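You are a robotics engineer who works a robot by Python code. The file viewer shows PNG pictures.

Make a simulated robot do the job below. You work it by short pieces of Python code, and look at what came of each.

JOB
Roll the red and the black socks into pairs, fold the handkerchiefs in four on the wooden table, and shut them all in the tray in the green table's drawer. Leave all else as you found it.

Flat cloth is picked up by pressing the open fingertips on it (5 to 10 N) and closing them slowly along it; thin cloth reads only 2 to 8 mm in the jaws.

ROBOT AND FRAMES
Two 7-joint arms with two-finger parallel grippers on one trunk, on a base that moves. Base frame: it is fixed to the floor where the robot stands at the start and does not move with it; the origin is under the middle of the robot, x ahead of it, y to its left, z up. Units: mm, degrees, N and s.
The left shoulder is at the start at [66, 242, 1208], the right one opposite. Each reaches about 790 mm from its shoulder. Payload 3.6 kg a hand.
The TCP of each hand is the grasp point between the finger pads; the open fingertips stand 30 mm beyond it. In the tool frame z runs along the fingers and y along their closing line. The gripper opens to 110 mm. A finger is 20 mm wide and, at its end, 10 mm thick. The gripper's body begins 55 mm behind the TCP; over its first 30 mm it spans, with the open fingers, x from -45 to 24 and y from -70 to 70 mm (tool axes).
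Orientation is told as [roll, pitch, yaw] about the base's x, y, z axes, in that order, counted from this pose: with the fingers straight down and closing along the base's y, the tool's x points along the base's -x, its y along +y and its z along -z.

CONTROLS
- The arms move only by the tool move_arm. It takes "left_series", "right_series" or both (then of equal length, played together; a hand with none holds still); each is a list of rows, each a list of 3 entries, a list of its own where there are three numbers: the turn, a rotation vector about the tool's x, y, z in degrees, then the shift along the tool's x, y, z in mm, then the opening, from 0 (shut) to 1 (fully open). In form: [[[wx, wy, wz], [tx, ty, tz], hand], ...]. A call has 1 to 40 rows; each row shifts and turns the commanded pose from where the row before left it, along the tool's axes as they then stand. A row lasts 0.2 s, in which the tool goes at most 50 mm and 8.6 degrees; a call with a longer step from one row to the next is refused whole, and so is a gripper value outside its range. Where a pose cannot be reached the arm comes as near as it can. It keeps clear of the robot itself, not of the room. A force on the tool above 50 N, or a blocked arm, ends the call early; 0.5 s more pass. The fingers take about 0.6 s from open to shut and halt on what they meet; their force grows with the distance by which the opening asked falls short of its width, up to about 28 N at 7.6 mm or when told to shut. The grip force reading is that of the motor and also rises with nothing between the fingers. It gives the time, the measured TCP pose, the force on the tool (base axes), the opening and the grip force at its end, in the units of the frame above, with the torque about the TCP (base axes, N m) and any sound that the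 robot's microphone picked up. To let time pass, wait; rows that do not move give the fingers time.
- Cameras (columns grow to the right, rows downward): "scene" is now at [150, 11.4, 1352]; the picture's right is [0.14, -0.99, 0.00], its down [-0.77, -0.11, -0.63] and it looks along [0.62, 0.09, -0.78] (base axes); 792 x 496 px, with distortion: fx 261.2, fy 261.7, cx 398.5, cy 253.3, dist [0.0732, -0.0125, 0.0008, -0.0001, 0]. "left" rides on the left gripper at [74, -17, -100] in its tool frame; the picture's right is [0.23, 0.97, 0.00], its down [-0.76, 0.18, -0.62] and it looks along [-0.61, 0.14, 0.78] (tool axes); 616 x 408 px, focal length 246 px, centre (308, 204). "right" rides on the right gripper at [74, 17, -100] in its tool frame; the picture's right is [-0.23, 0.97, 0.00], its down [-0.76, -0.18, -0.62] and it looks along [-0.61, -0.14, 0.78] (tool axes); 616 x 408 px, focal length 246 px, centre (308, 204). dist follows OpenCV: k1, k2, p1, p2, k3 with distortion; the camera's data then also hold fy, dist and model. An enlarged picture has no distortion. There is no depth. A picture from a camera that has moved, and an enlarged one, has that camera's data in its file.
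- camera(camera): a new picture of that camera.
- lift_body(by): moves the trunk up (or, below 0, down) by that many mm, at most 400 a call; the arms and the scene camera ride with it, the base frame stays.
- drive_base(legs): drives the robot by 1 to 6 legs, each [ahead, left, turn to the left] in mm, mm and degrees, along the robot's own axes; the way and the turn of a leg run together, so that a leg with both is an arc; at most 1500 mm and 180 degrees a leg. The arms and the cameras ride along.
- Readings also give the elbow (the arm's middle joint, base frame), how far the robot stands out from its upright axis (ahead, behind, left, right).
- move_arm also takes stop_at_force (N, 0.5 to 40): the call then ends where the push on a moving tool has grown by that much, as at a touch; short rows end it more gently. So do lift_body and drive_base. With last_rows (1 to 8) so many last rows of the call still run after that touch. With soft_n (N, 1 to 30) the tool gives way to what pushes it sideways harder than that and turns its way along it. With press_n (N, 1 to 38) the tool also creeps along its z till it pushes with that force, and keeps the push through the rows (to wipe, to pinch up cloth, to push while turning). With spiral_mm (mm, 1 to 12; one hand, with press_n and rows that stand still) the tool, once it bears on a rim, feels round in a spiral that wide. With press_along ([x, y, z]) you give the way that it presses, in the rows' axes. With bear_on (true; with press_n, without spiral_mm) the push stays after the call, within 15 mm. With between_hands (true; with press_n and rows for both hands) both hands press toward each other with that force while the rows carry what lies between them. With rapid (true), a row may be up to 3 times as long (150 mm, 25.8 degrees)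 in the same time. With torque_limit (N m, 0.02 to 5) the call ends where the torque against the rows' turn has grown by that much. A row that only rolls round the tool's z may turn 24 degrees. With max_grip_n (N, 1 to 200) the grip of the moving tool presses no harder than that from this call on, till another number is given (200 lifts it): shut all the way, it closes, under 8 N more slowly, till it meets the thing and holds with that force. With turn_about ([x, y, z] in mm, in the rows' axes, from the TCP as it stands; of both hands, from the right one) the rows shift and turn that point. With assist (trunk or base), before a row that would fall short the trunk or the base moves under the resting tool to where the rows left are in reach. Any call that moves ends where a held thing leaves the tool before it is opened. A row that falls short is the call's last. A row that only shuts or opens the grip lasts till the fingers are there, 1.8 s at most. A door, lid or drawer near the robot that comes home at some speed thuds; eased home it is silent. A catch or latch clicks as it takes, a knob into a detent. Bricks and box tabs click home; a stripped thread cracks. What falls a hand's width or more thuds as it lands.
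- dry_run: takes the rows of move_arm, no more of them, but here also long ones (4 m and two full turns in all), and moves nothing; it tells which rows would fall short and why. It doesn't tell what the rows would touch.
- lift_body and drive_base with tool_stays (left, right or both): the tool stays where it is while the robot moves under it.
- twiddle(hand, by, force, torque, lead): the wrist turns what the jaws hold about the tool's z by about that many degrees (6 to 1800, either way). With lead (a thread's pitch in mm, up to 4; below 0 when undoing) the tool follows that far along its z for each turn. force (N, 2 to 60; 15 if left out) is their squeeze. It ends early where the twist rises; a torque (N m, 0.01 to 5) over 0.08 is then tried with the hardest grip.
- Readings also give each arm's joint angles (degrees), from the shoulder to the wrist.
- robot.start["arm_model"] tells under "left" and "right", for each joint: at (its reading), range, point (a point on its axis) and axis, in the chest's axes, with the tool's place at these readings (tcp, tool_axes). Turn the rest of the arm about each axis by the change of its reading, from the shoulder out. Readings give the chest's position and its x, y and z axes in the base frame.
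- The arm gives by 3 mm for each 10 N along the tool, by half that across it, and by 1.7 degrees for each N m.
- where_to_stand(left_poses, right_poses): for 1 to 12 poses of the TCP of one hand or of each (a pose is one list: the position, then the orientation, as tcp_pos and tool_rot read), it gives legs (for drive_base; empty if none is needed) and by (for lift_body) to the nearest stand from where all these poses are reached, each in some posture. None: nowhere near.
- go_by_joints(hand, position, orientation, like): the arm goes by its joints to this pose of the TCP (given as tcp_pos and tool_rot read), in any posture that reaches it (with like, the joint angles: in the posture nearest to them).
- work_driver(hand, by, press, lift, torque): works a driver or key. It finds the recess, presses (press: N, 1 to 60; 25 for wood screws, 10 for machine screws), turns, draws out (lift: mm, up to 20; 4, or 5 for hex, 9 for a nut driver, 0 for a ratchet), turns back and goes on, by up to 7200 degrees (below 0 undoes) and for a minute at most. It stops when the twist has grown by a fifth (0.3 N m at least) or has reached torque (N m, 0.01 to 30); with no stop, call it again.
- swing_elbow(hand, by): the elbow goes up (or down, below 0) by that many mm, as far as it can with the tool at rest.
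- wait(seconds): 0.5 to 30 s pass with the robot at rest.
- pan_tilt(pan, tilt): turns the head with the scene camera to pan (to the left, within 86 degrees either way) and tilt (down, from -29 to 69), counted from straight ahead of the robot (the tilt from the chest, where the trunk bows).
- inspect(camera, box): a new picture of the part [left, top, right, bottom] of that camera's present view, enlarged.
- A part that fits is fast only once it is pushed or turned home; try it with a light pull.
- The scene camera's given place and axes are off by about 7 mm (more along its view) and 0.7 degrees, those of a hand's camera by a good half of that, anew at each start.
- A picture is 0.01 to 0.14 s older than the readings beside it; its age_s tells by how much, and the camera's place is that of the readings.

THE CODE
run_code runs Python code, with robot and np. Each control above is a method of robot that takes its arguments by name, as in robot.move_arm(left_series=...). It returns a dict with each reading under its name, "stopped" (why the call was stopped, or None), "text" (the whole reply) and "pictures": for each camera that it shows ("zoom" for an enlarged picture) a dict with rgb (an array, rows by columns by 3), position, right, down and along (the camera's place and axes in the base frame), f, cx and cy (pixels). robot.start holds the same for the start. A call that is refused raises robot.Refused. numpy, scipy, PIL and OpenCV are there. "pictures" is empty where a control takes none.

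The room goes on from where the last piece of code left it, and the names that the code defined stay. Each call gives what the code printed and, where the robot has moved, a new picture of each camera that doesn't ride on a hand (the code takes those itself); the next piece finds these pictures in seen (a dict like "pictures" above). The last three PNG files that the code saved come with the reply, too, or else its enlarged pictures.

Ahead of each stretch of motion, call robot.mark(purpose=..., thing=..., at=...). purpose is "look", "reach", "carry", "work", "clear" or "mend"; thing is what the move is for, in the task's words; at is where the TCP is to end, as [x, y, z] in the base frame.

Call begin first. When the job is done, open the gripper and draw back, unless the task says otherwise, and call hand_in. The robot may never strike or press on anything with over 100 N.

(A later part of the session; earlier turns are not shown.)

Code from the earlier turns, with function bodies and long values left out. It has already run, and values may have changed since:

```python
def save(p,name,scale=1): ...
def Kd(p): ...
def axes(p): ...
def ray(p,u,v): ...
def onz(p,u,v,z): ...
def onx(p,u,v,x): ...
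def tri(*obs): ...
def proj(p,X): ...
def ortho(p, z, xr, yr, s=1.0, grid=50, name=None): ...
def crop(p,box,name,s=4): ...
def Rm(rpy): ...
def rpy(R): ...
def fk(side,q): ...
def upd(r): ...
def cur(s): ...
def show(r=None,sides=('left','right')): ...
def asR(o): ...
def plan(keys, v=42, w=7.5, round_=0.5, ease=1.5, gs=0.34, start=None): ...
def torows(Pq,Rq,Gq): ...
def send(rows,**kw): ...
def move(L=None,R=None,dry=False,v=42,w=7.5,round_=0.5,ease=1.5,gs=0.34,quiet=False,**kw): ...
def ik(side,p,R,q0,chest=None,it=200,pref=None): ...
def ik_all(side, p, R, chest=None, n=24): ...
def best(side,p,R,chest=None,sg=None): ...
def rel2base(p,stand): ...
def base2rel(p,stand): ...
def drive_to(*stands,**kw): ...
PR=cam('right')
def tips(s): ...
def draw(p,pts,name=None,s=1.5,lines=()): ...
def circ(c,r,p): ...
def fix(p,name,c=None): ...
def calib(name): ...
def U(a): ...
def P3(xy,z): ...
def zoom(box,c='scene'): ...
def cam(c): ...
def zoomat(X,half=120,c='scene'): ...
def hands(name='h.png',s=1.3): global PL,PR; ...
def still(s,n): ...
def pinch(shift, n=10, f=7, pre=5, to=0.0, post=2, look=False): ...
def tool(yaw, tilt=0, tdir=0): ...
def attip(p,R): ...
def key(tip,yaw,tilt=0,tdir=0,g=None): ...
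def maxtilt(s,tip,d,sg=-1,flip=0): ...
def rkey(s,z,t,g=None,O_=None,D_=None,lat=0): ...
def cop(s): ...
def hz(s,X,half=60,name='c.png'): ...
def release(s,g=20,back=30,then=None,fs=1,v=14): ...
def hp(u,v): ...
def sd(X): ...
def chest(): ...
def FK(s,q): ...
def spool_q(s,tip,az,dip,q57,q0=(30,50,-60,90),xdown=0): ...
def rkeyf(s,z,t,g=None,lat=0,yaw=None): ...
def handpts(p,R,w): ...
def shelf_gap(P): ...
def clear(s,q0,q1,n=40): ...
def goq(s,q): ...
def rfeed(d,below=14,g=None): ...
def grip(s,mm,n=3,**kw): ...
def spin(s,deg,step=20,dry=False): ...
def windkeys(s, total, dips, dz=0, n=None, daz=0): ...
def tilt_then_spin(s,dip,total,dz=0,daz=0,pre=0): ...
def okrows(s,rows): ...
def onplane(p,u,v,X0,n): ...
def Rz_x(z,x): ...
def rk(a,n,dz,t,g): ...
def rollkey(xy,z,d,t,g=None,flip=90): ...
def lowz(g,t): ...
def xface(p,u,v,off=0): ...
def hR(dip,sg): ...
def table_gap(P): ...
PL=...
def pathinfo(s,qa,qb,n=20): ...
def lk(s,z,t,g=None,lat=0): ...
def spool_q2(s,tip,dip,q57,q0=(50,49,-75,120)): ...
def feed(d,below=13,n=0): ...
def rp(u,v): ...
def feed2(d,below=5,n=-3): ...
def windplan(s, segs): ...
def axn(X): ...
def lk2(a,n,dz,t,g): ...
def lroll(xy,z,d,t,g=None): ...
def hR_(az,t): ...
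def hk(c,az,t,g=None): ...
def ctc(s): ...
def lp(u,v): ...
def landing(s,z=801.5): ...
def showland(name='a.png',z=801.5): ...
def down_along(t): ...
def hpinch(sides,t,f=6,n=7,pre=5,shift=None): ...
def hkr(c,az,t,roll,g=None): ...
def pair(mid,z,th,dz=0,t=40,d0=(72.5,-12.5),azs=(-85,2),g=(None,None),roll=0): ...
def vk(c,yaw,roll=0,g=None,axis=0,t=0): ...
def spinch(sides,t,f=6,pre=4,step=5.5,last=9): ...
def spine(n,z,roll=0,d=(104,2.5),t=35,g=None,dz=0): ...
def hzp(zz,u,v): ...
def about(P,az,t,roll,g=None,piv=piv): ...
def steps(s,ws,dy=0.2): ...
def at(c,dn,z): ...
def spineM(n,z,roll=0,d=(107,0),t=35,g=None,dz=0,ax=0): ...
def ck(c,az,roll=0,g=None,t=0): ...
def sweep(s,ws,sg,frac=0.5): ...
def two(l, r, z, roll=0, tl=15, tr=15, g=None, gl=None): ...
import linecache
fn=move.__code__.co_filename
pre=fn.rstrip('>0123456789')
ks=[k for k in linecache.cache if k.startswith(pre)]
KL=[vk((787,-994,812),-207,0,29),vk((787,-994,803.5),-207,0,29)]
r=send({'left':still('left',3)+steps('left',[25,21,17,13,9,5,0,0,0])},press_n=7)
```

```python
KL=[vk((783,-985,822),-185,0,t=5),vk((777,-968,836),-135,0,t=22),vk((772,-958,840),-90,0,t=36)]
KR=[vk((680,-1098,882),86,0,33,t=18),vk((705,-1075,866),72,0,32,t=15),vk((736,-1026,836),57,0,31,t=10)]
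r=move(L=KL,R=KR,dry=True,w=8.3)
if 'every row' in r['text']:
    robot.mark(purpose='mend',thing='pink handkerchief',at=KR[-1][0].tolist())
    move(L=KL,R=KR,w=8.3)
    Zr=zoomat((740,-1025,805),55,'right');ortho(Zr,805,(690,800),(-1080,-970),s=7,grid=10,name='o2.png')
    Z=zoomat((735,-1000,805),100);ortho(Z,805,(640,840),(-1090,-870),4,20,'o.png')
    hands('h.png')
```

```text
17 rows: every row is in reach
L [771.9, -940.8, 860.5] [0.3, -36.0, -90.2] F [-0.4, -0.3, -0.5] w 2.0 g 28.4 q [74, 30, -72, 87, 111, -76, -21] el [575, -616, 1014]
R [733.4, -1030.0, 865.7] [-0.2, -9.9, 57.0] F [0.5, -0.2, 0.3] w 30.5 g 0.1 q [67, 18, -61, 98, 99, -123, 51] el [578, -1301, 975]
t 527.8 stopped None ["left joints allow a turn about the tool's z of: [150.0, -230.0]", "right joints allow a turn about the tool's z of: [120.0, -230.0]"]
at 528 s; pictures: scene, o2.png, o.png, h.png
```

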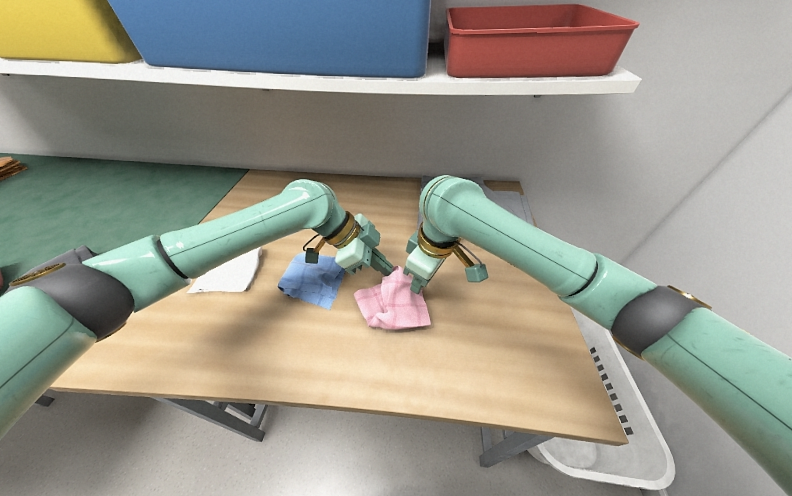

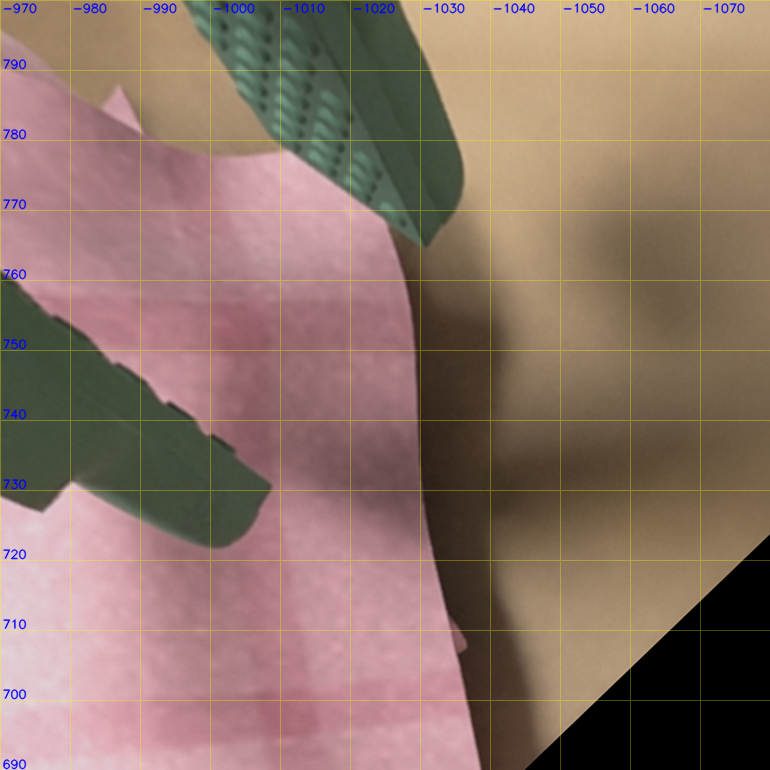

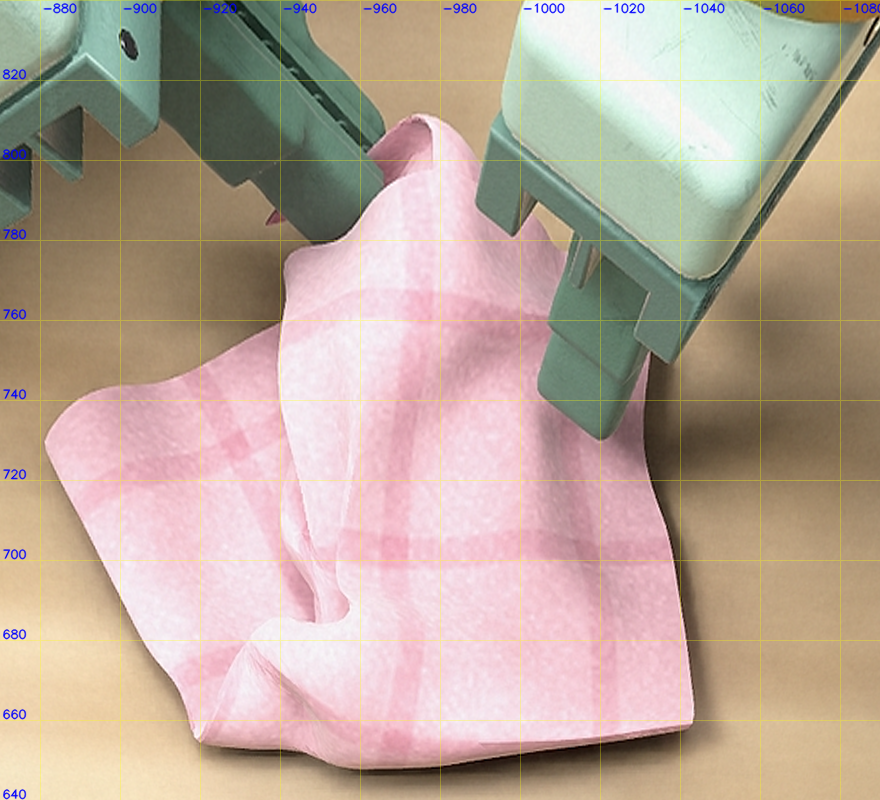

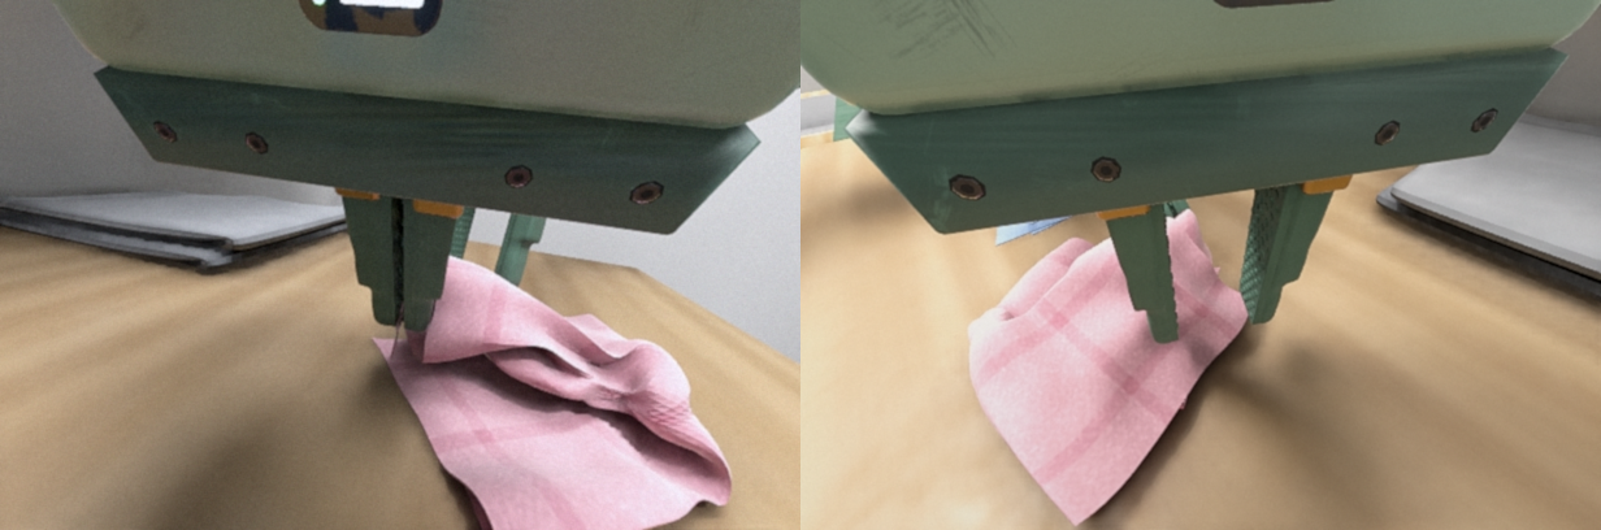

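```python
Zr=hz('right',(765,-1015,812),45,'r.png');Zl=hz('left',(750,-1015,815),55,'l.png')
print(PR['position'],PL['position'])
Z=zoomat((765,-1015,812),55);save(Z,'z.png',1.2)
```

```text
[  671.2 -1089.9   945.2] [ 755.5 -823.3  894.8]
at 528 s; pictures: r.png, l.png, z.png
```

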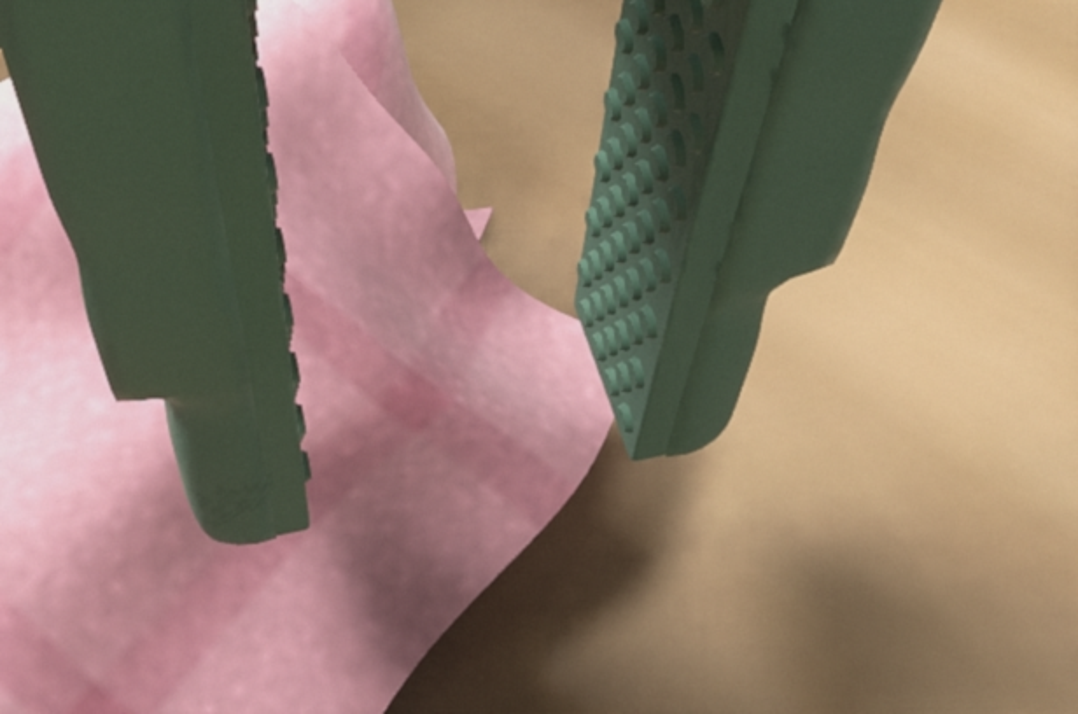

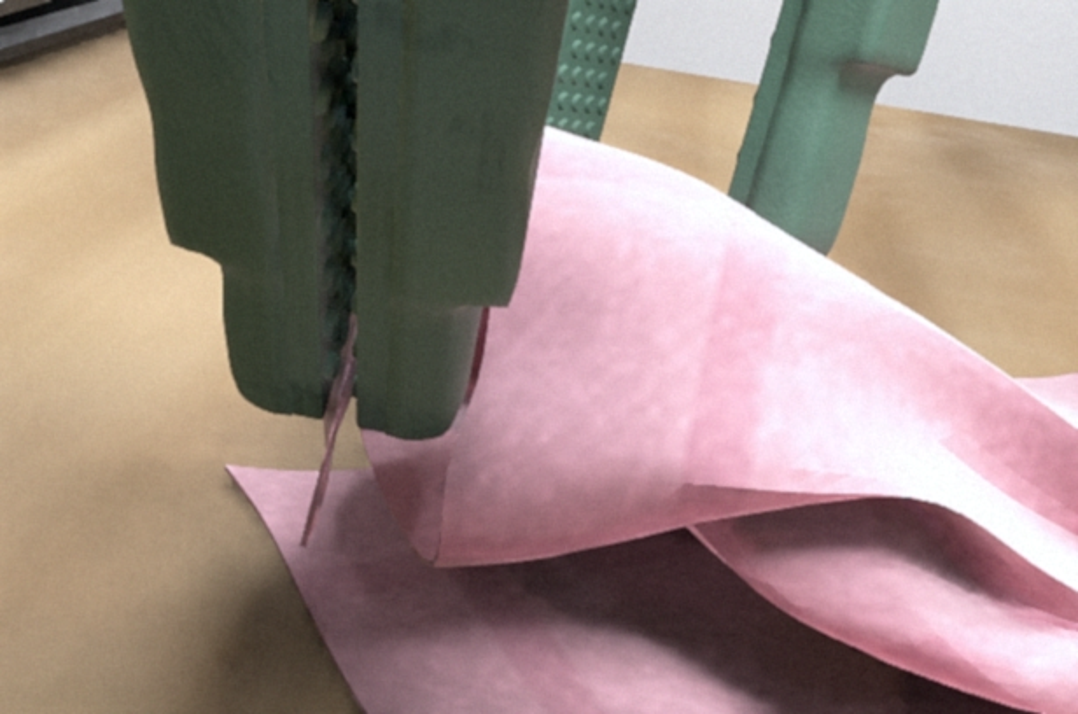

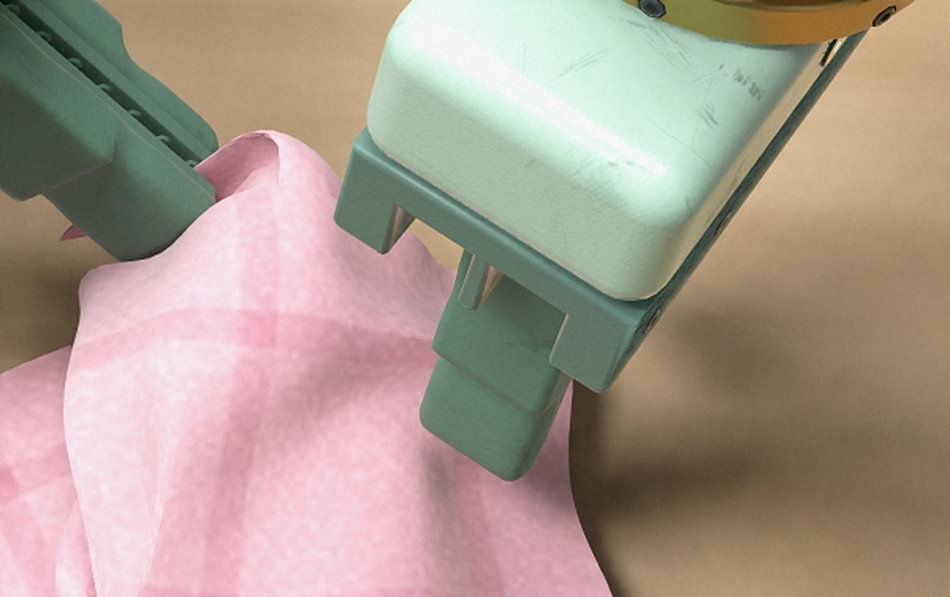

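```python
KR=[vk((749,-1016,832),50,0,31,t=6),vk((750,-1015,812),49,0,31,t=4)]
r=move(R=KR,dry=True,v=[16,12])
if 'every row' in r['text']:
    robot.mark(purpose='mend',thing='pink handkerchief',at=KR[-1][0].tolist())
    move(R=KR,v=[16,12])
    Zr=hz('right',(755,-1020,808),40,'r.png');ortho(Zr,808,(715,795),(-1060,-980),s=8,grid=10,name='o2.png')
```

```text
5 rows: every row is in reach
R [748.6, -1016.6, 841.0] [0.0, -4.1, 49.3] F [0.5, 0.1, 0.2] w 30.5 g 0.1 q [68, 12, -63, 86, 98, -125, 56] el [586, -1267, 977]
t 529.3 stopped None ["right joints allow a turn about the tool's z of: [120.0, -230.0]"]
at 529 s; pictures: scene, r.png, o2.png
```

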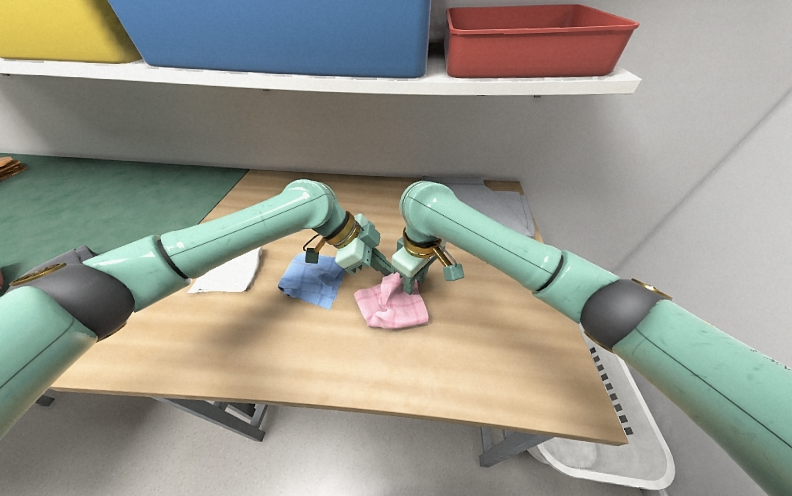

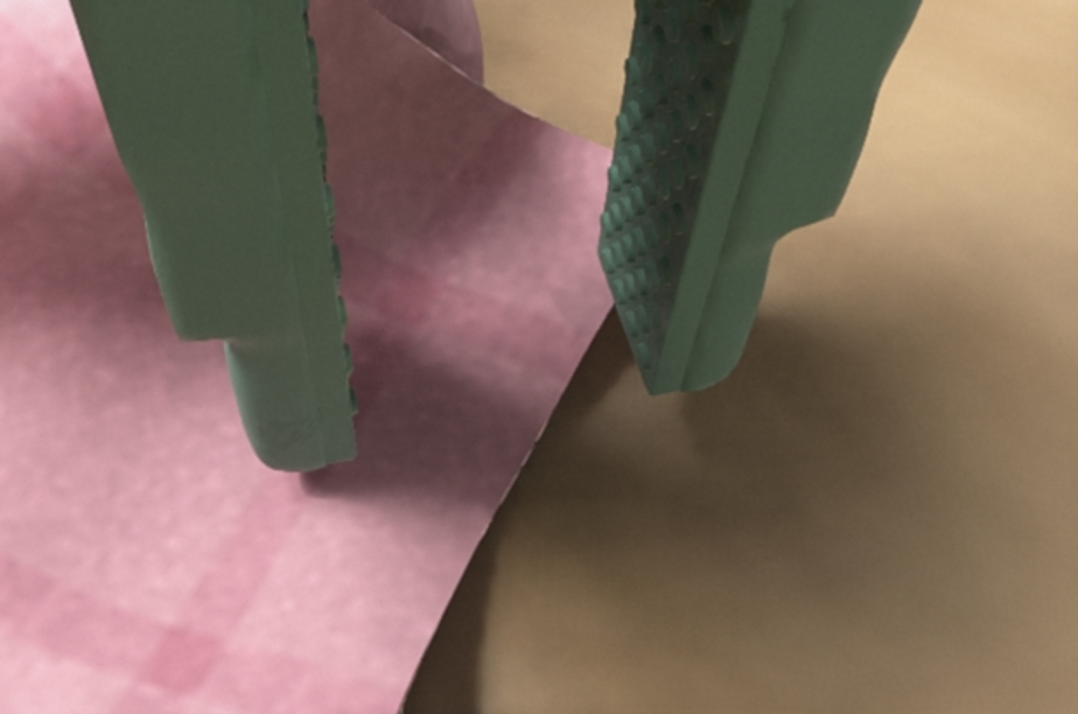

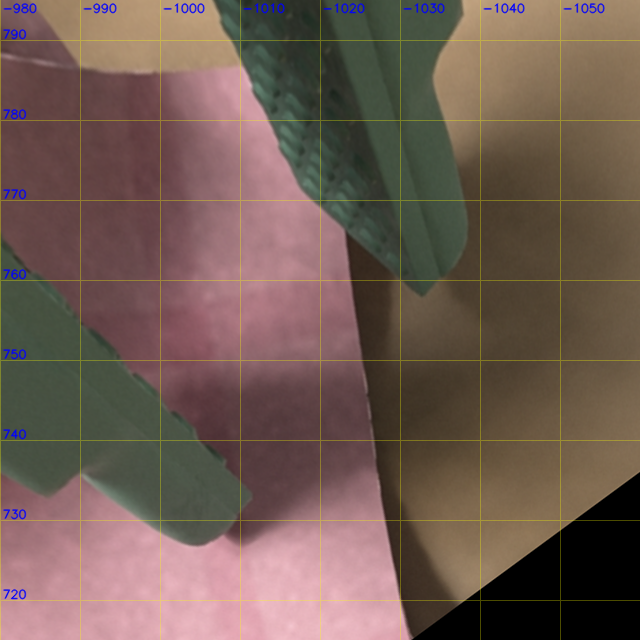

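```python
KR=[vk((757,-1013,819),49,0,31,t=3),vk((761,-1011,813),48,0,31,t=2),vk((761,-1011,805),48,0,31,t=2)]
robot.mark(purpose='mend',thing='pink handkerchief',at=KR[-1][0].tolist())
move(R=KR,v=8,round_=0.3)
Zr=hz('right',(762,-1012,806),40,'r0.png')
r=send({'right':still('right',3)+steps('right',[27,23,19,15,11,7,0,0,0])},press_n=7);show(r,('right',))
Zr=hz('right',(762,-1012,806),40,'r.png')
```

```text
R [760.3, -1012.1, 835.2] [-0.1, -1.9, 47.9] F [0.3, -0.1, 0.6] w 30.5 g 0.0 q [69, 9, -64, 80, 98, -124, 55] el [591, -1251, 983]
t 530.7 stopped None ["right joints allow a turn about the tool's z of: [120.0, -230.0]"]
R [760.6, -1011.1, 833.7] [0.3, -1.8, 47.9] F [-0.3, 0.3, 7.8] w 1.8 g 26.9 q [69, 8, -64, 79, 98, -124, 54] el [591, -1249, 983]
t 534.7 stopped None ["right joints allow a turn about the tool's z of: [120.0, -220.0]"]
at 535 s; pictures: scene, r0.png, r.png
```

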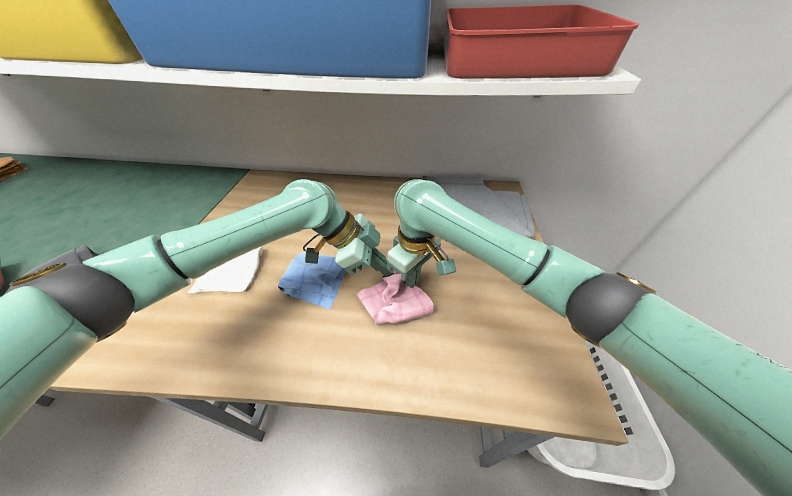

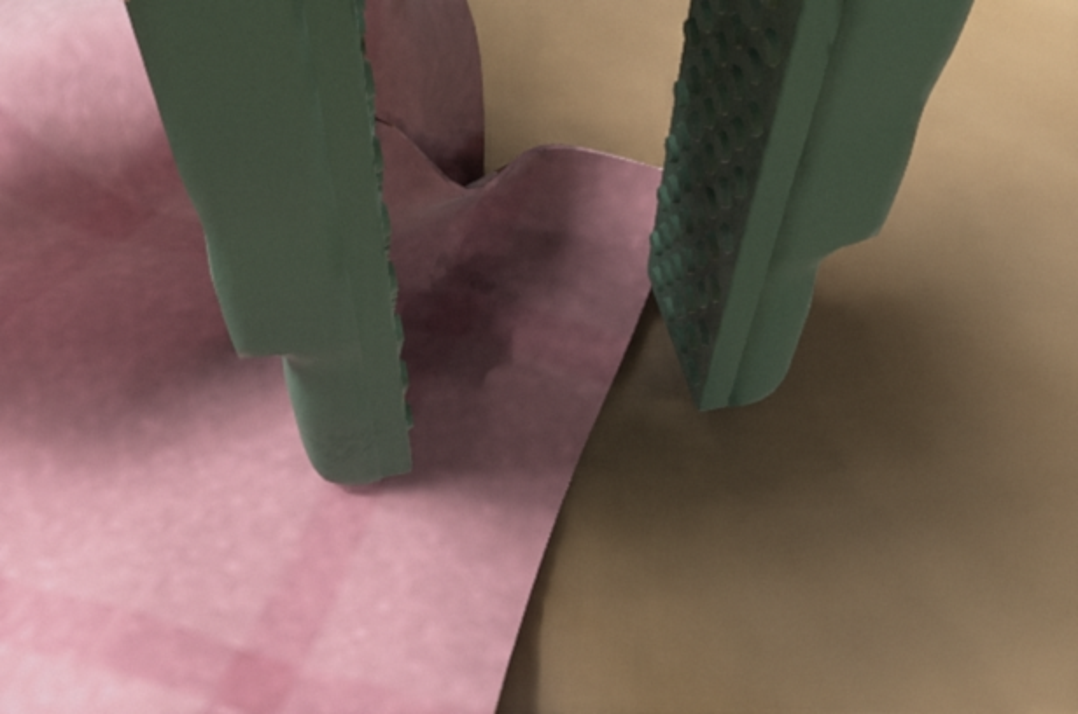

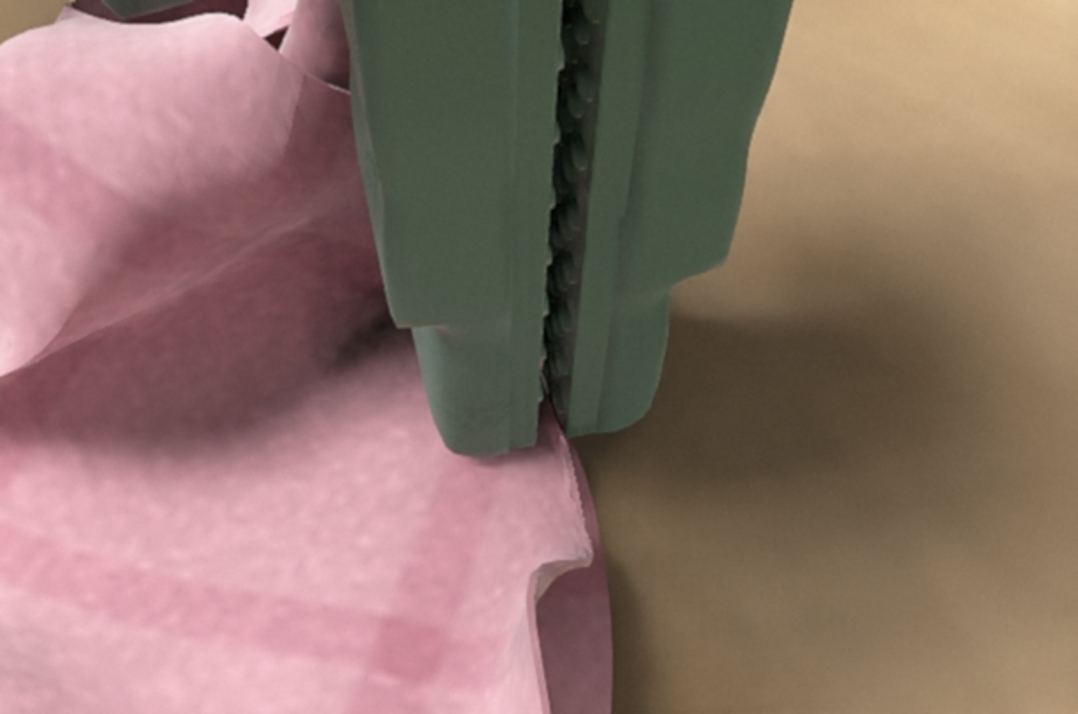

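```python
KL=[vk((765,-955,862),-86,0,t=36),vk((735,-945,925),-72,0,t=36),vk((712,-940,975),-58,0,t=34)]
KR=[vk((756,-1020,835),52,0,t=6),vk((732,-1055,915),66,0,t=20),vk((712,-1085,975),80,0,t=32)]
r=move(L=KL,R=KR,dry=True,v=26)
if 'every row' in r['text']:
    robot.mark(purpose='mend',thing='pink handkerchief',at=KR[-1][0].tolist())
    move(L=KL,R=KR,v=26)
    hands('h.png')
    Z=zoomat((715,-1015,900),135);save(Z,'z.png',1.4)
```

```text
10 rows: every row is in reach
L [703.8, -926.2, 1000.0] [-0.4, -33.8, -57.7] F [-0.1, -0.1, -0.7] w 2.0 g 27.8 q [92, 41, -76, 122, 100, -82, 47] el [569, -563, 1105]
R [708.5, -1101.0, 997.8] [-0.3, -31.7, 80.0] F [0.3, 0.2, -0.2] w 1.8 g 27.0 q [65, 34, -38, 115, 121, -119, 24] el [548, -1391, 996]
t 537.3 stopped None ["left joints allow a turn about the tool's z of: [220.0, -130.0]", "right joints allow a turn about the tool's z of: [160.0, -220.0]"]
at 538 s; pictures: scene, h.png, z.png
```

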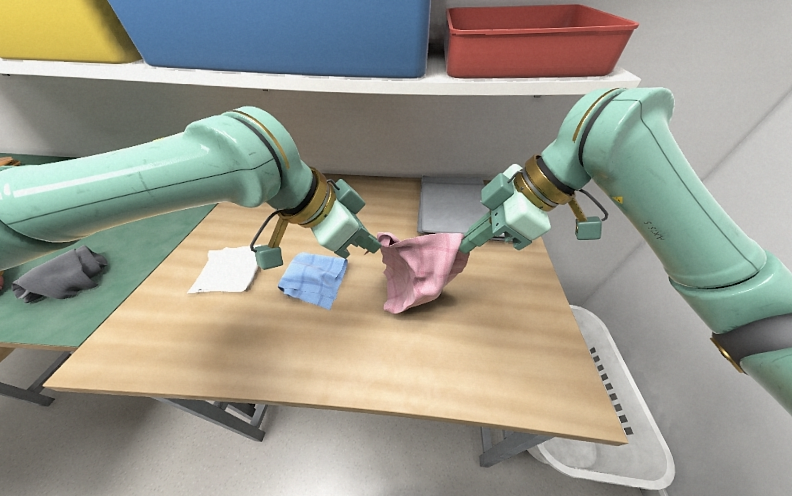

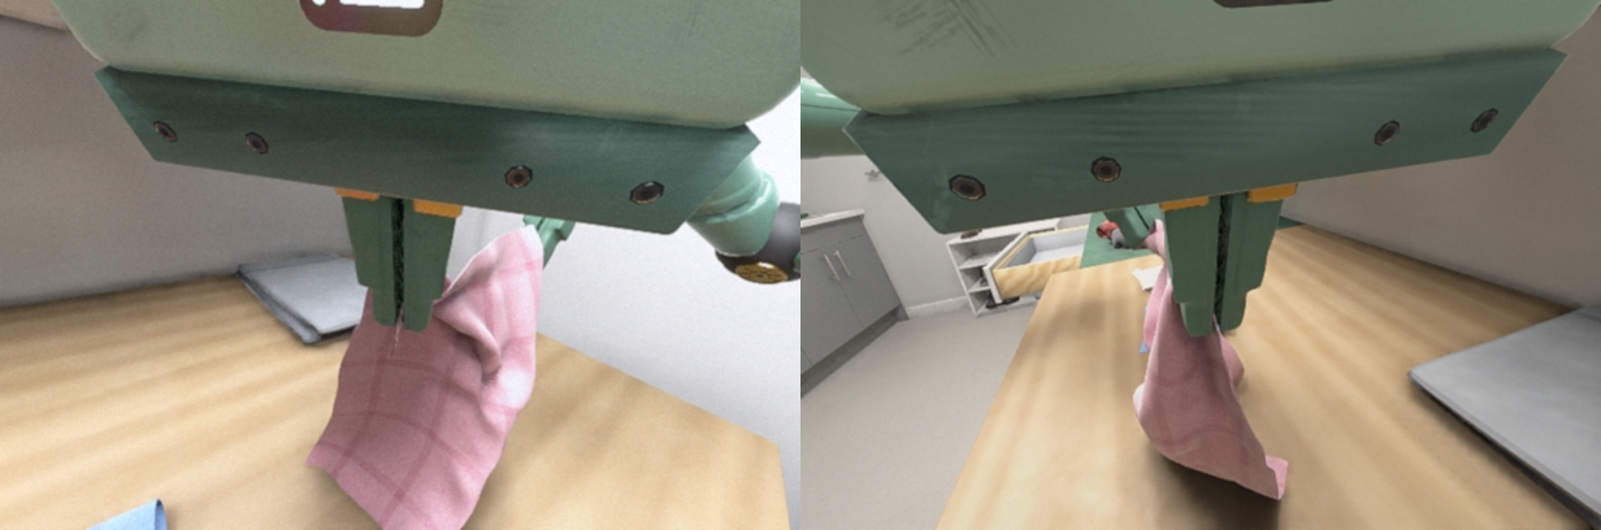

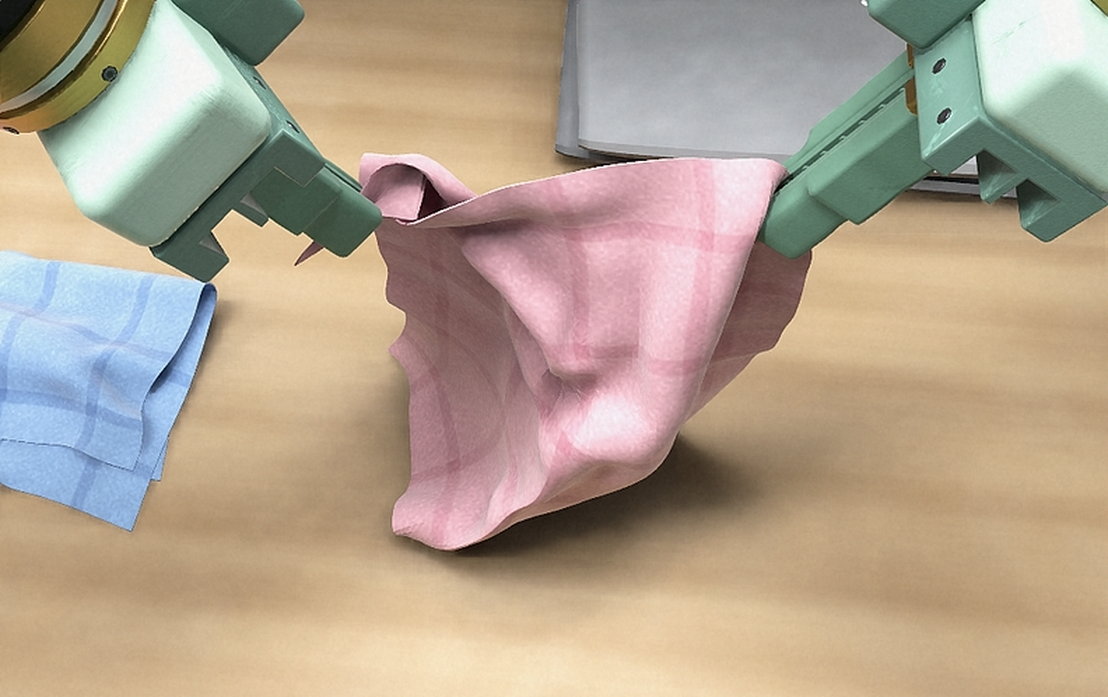

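```python
KL=[vk((690,-928,1025),-52,0,t=32),vk((672,-918,1050),-48,0,t=30)]
KR=[vk((690,-1103,1025),86,0,t=34),vk((672,-1116,1050),92,0,t=35)]
r=move(L=KL,R=KR,dry=True,v=22)
if 'every row' in r['text']:
    robot.mark(purpose='mend',thing='pink handkerchief',at=KR[-1][0].tolist())
    move(L=KL,R=KR,v=22)
    hands('h.png')
    Z=zoomat((675,-1015,950),150);save(Z,'z.png',1.4)
```

```text
6 rows: every row is in reach
L [661.9, -906.5, 1075.5] [0.3, -29.8, -48.3] F [-0.1, -0.5, -0.4] w 2.0 g 28.2 q [110, 43, -77, 129, 116, -93, 68] el [562, -556, 1179]
R [672.3, -1133.1, 1073.6] [0.2, -35.2, 91.8] F [0.4, 0.0, 0.1] w 1.8 g 27.6 q [74, 42, -35, 116, 144, -122, 20] el [547, -1424, 1045]
t 539.9 stopped None ["left joints allow a turn about the tool's z of: [280.0, -110.0]", "right joints allow a turn about the tool's z of: [210.0, -220.0]"]
at 541 s; pictures: scene, h.png, z.png
```

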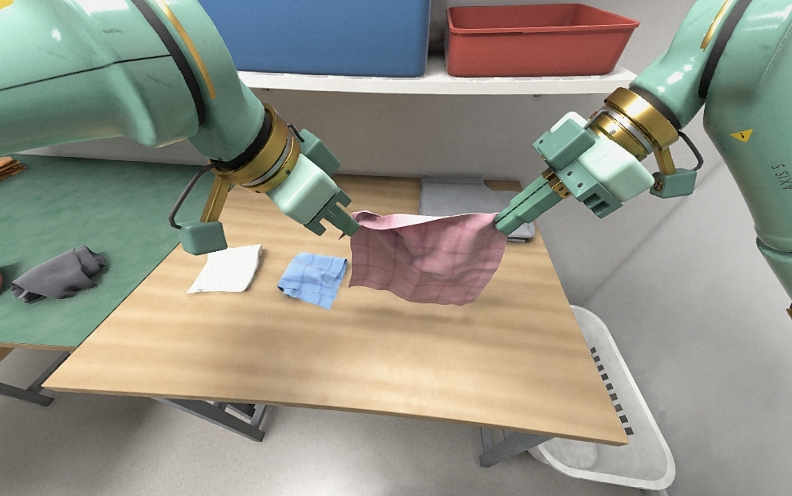

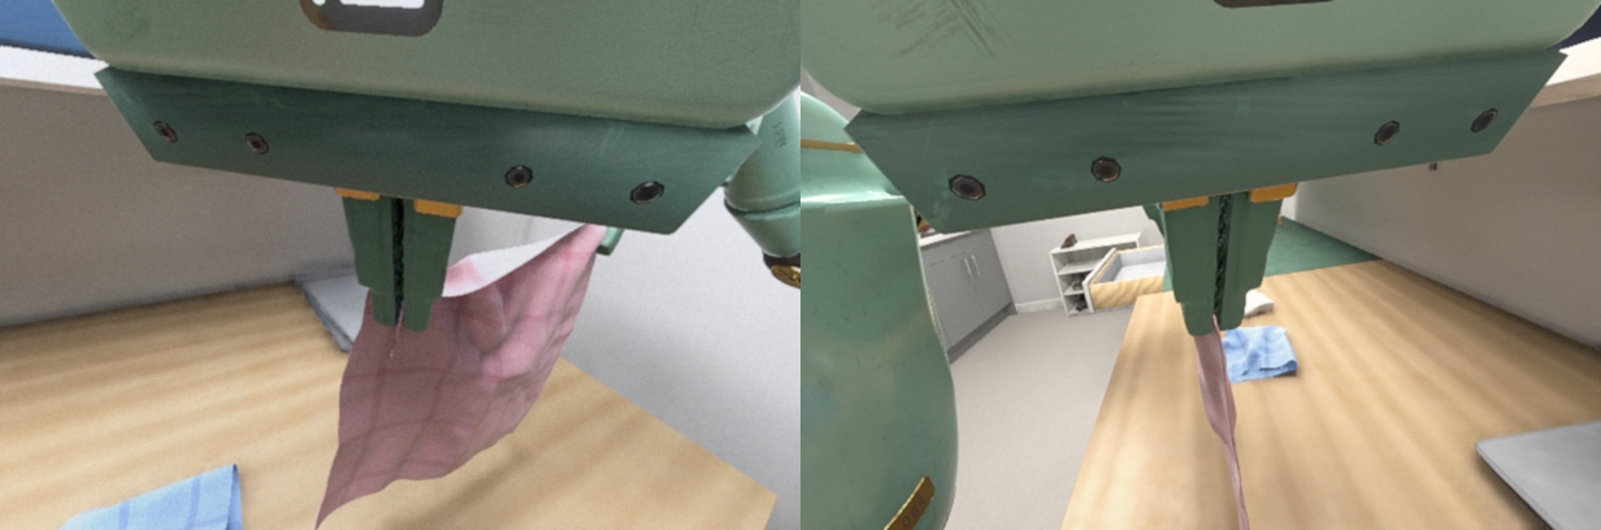

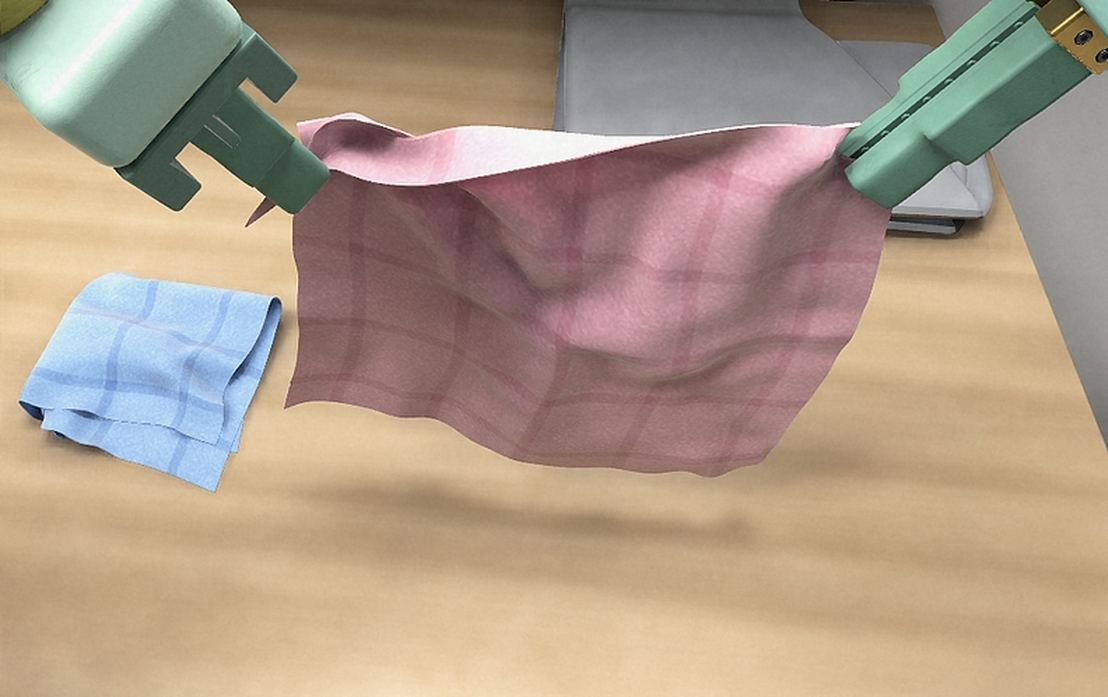

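```python
def rk(c,roll=0,yaw=92,t=35,g=None): return vk(c,yaw,roll,g,axis=-90,t=t)
KL=[vk((664,-912,1040),-48,0,t=30),vk((676,-912,1008),-47,0,t=30),vk((728,-912,974),-46,0,t=33),vk((785,-912,934),-45,0,t=37),vk((815,-912,897),-44,0,t=40)]
KR=[rk((664,-1123,1040)),rk((676,-1123,1006)),rk((728,-1123,972),4,93,34),rk((785,-1123,932),10,95,32),rk((815,-1123,895),16,97,30)]
r=move(L=KL,R=KR,dry=True,v=22)
if 'every row' in r['text']:
    robot.mark(purpose='work',thing='pink handkerchief',at=KL[-1][0].tolist())
    move(L=KL,R=KR,v=22)
    hands('h.png')
    Z=zoomat((760,-1018,820),135);ortho(Z,802,(640,880),(-1185,-855),s=3.2,grid=20,name='o2.png')
```

```text
12 rows: every row is in reach
L [801.0, -899.3, 920.1] [-0.1, -39.9, -43.9] F [-0.2, -0.2, -0.2] w 2.0 g 27.9 q [81, 40, -77, 106, 78, -67, 42] el [561, -568, 1053]
R [810.2, -1137.5, 919.9] [-18.0, -26.9, 105.8] F [0.2, 0.1, 0.2] w 1.8 g 27.5 q [55, 21, -23, 92, 101, -122, -24] el [542, -1331, 941]
t 543.6 stopped None ["left joints allow a turn about the tool's z of: [220.0, -130.0]", "right joints allow a turn about the tool's z of: [200.0, -150.0]"]
at 544 s; pictures: scene, h.png, o2.png
```

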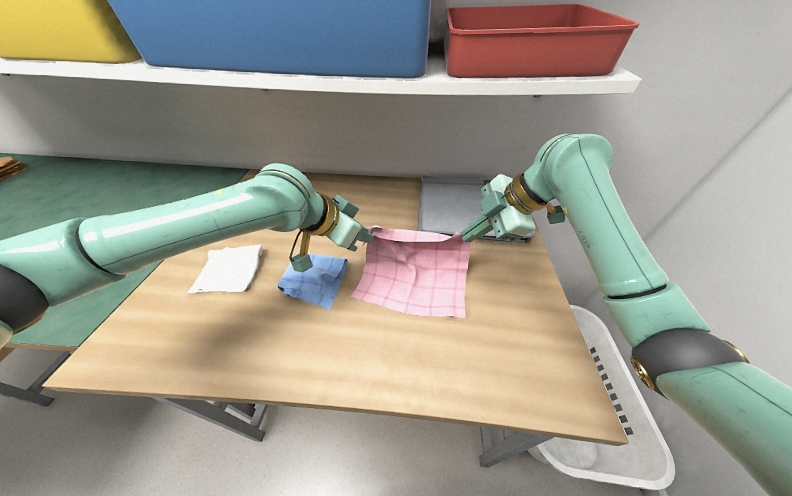

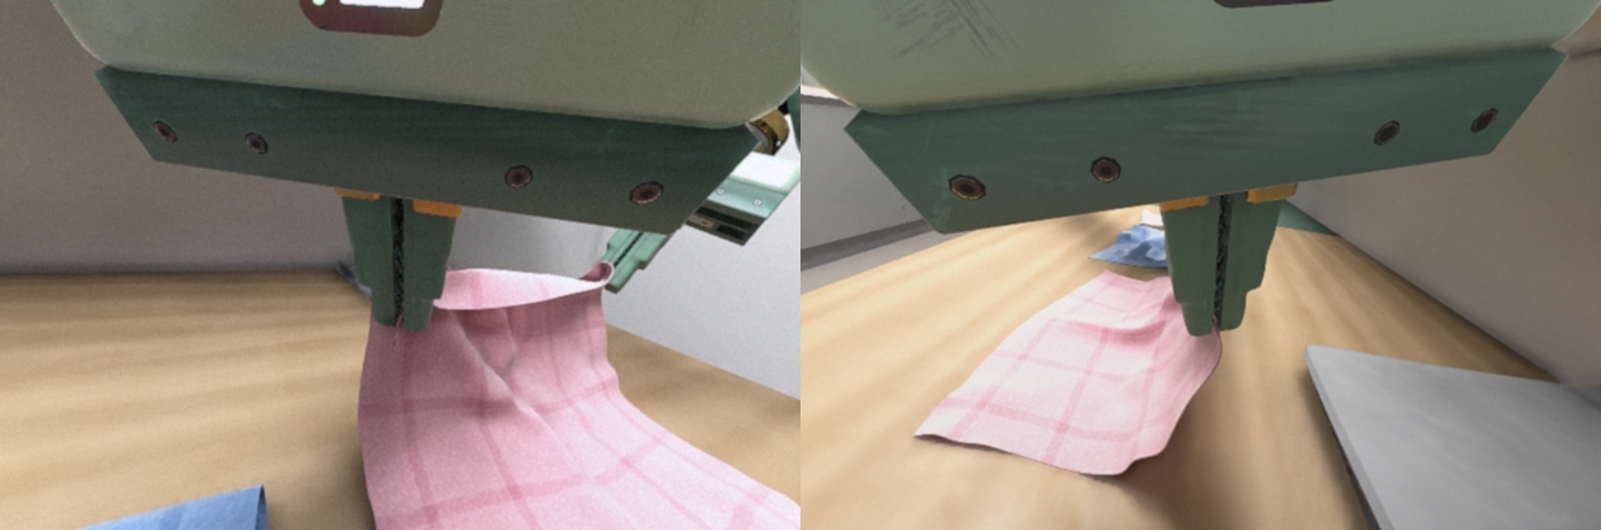

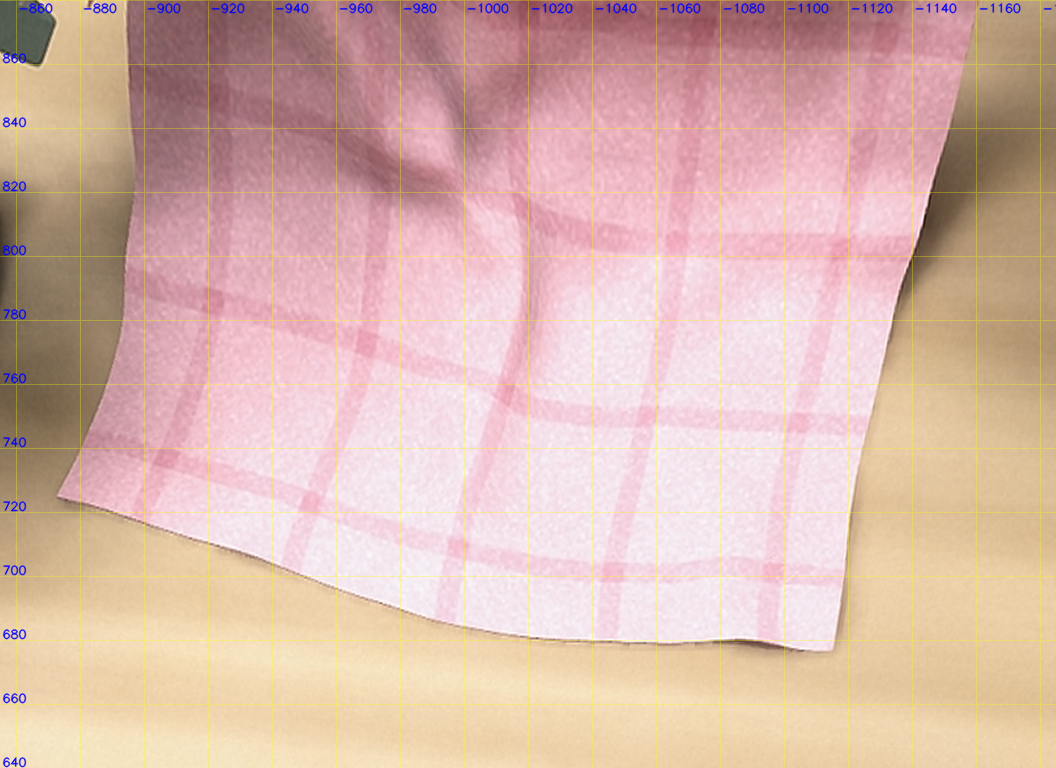

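```python
KL=[vk((814,-911,874),-50,0,t=40),vk((792,-906,851),-54,0,t=41),vk((768,-900,836),-56,0,t=41)]
KR=[rk((778,-1122,874),22,94,28),rk((745,-1116,851),27,92,26),rk((717,-1110,836),30,90,25)]
r=move(L=KL,R=KR,dry=True,v=18)
if 'every row' in r['text']:
    robot.mark(purpose='work',thing='pink handkerchief',at=KL[-1][0].tolist())
    move(L=KL,R=KR,v=18)
    hands('h.png')
    Z=zoomat((750,-1005,815),130);ortho(Z,802,(640,880),(-1175,-845),s=3.2,grid=20,name='o2.png')
```

```text
9 rows: every row is in reach
L [757.5, -884.0, 859.3] [0.2, -41.1, -56.0] F [-0.4, -0.6, -0.5] w 2.0 g 27.2 q [72, 46, -78, 110, 77, -55, 22] el [526, -541, 1025]
R [703.8, -1122.5, 860.1] [-32.3, -21.6, 103.0] F [0.4, 0.2, 0.1] w 1.8 g 27.4 q [24, 22, -20, 126, 70, -108, -24] el [412, -1338, 857]
t 545.8 stopped None ["left joints allow a turn about the tool's z of: [200.0, -150.0]", "right joints allow a turn about the tool's z of: [130.0, -160.0]"]
at 546 s; pictures: scene, h.png, o2.png
```

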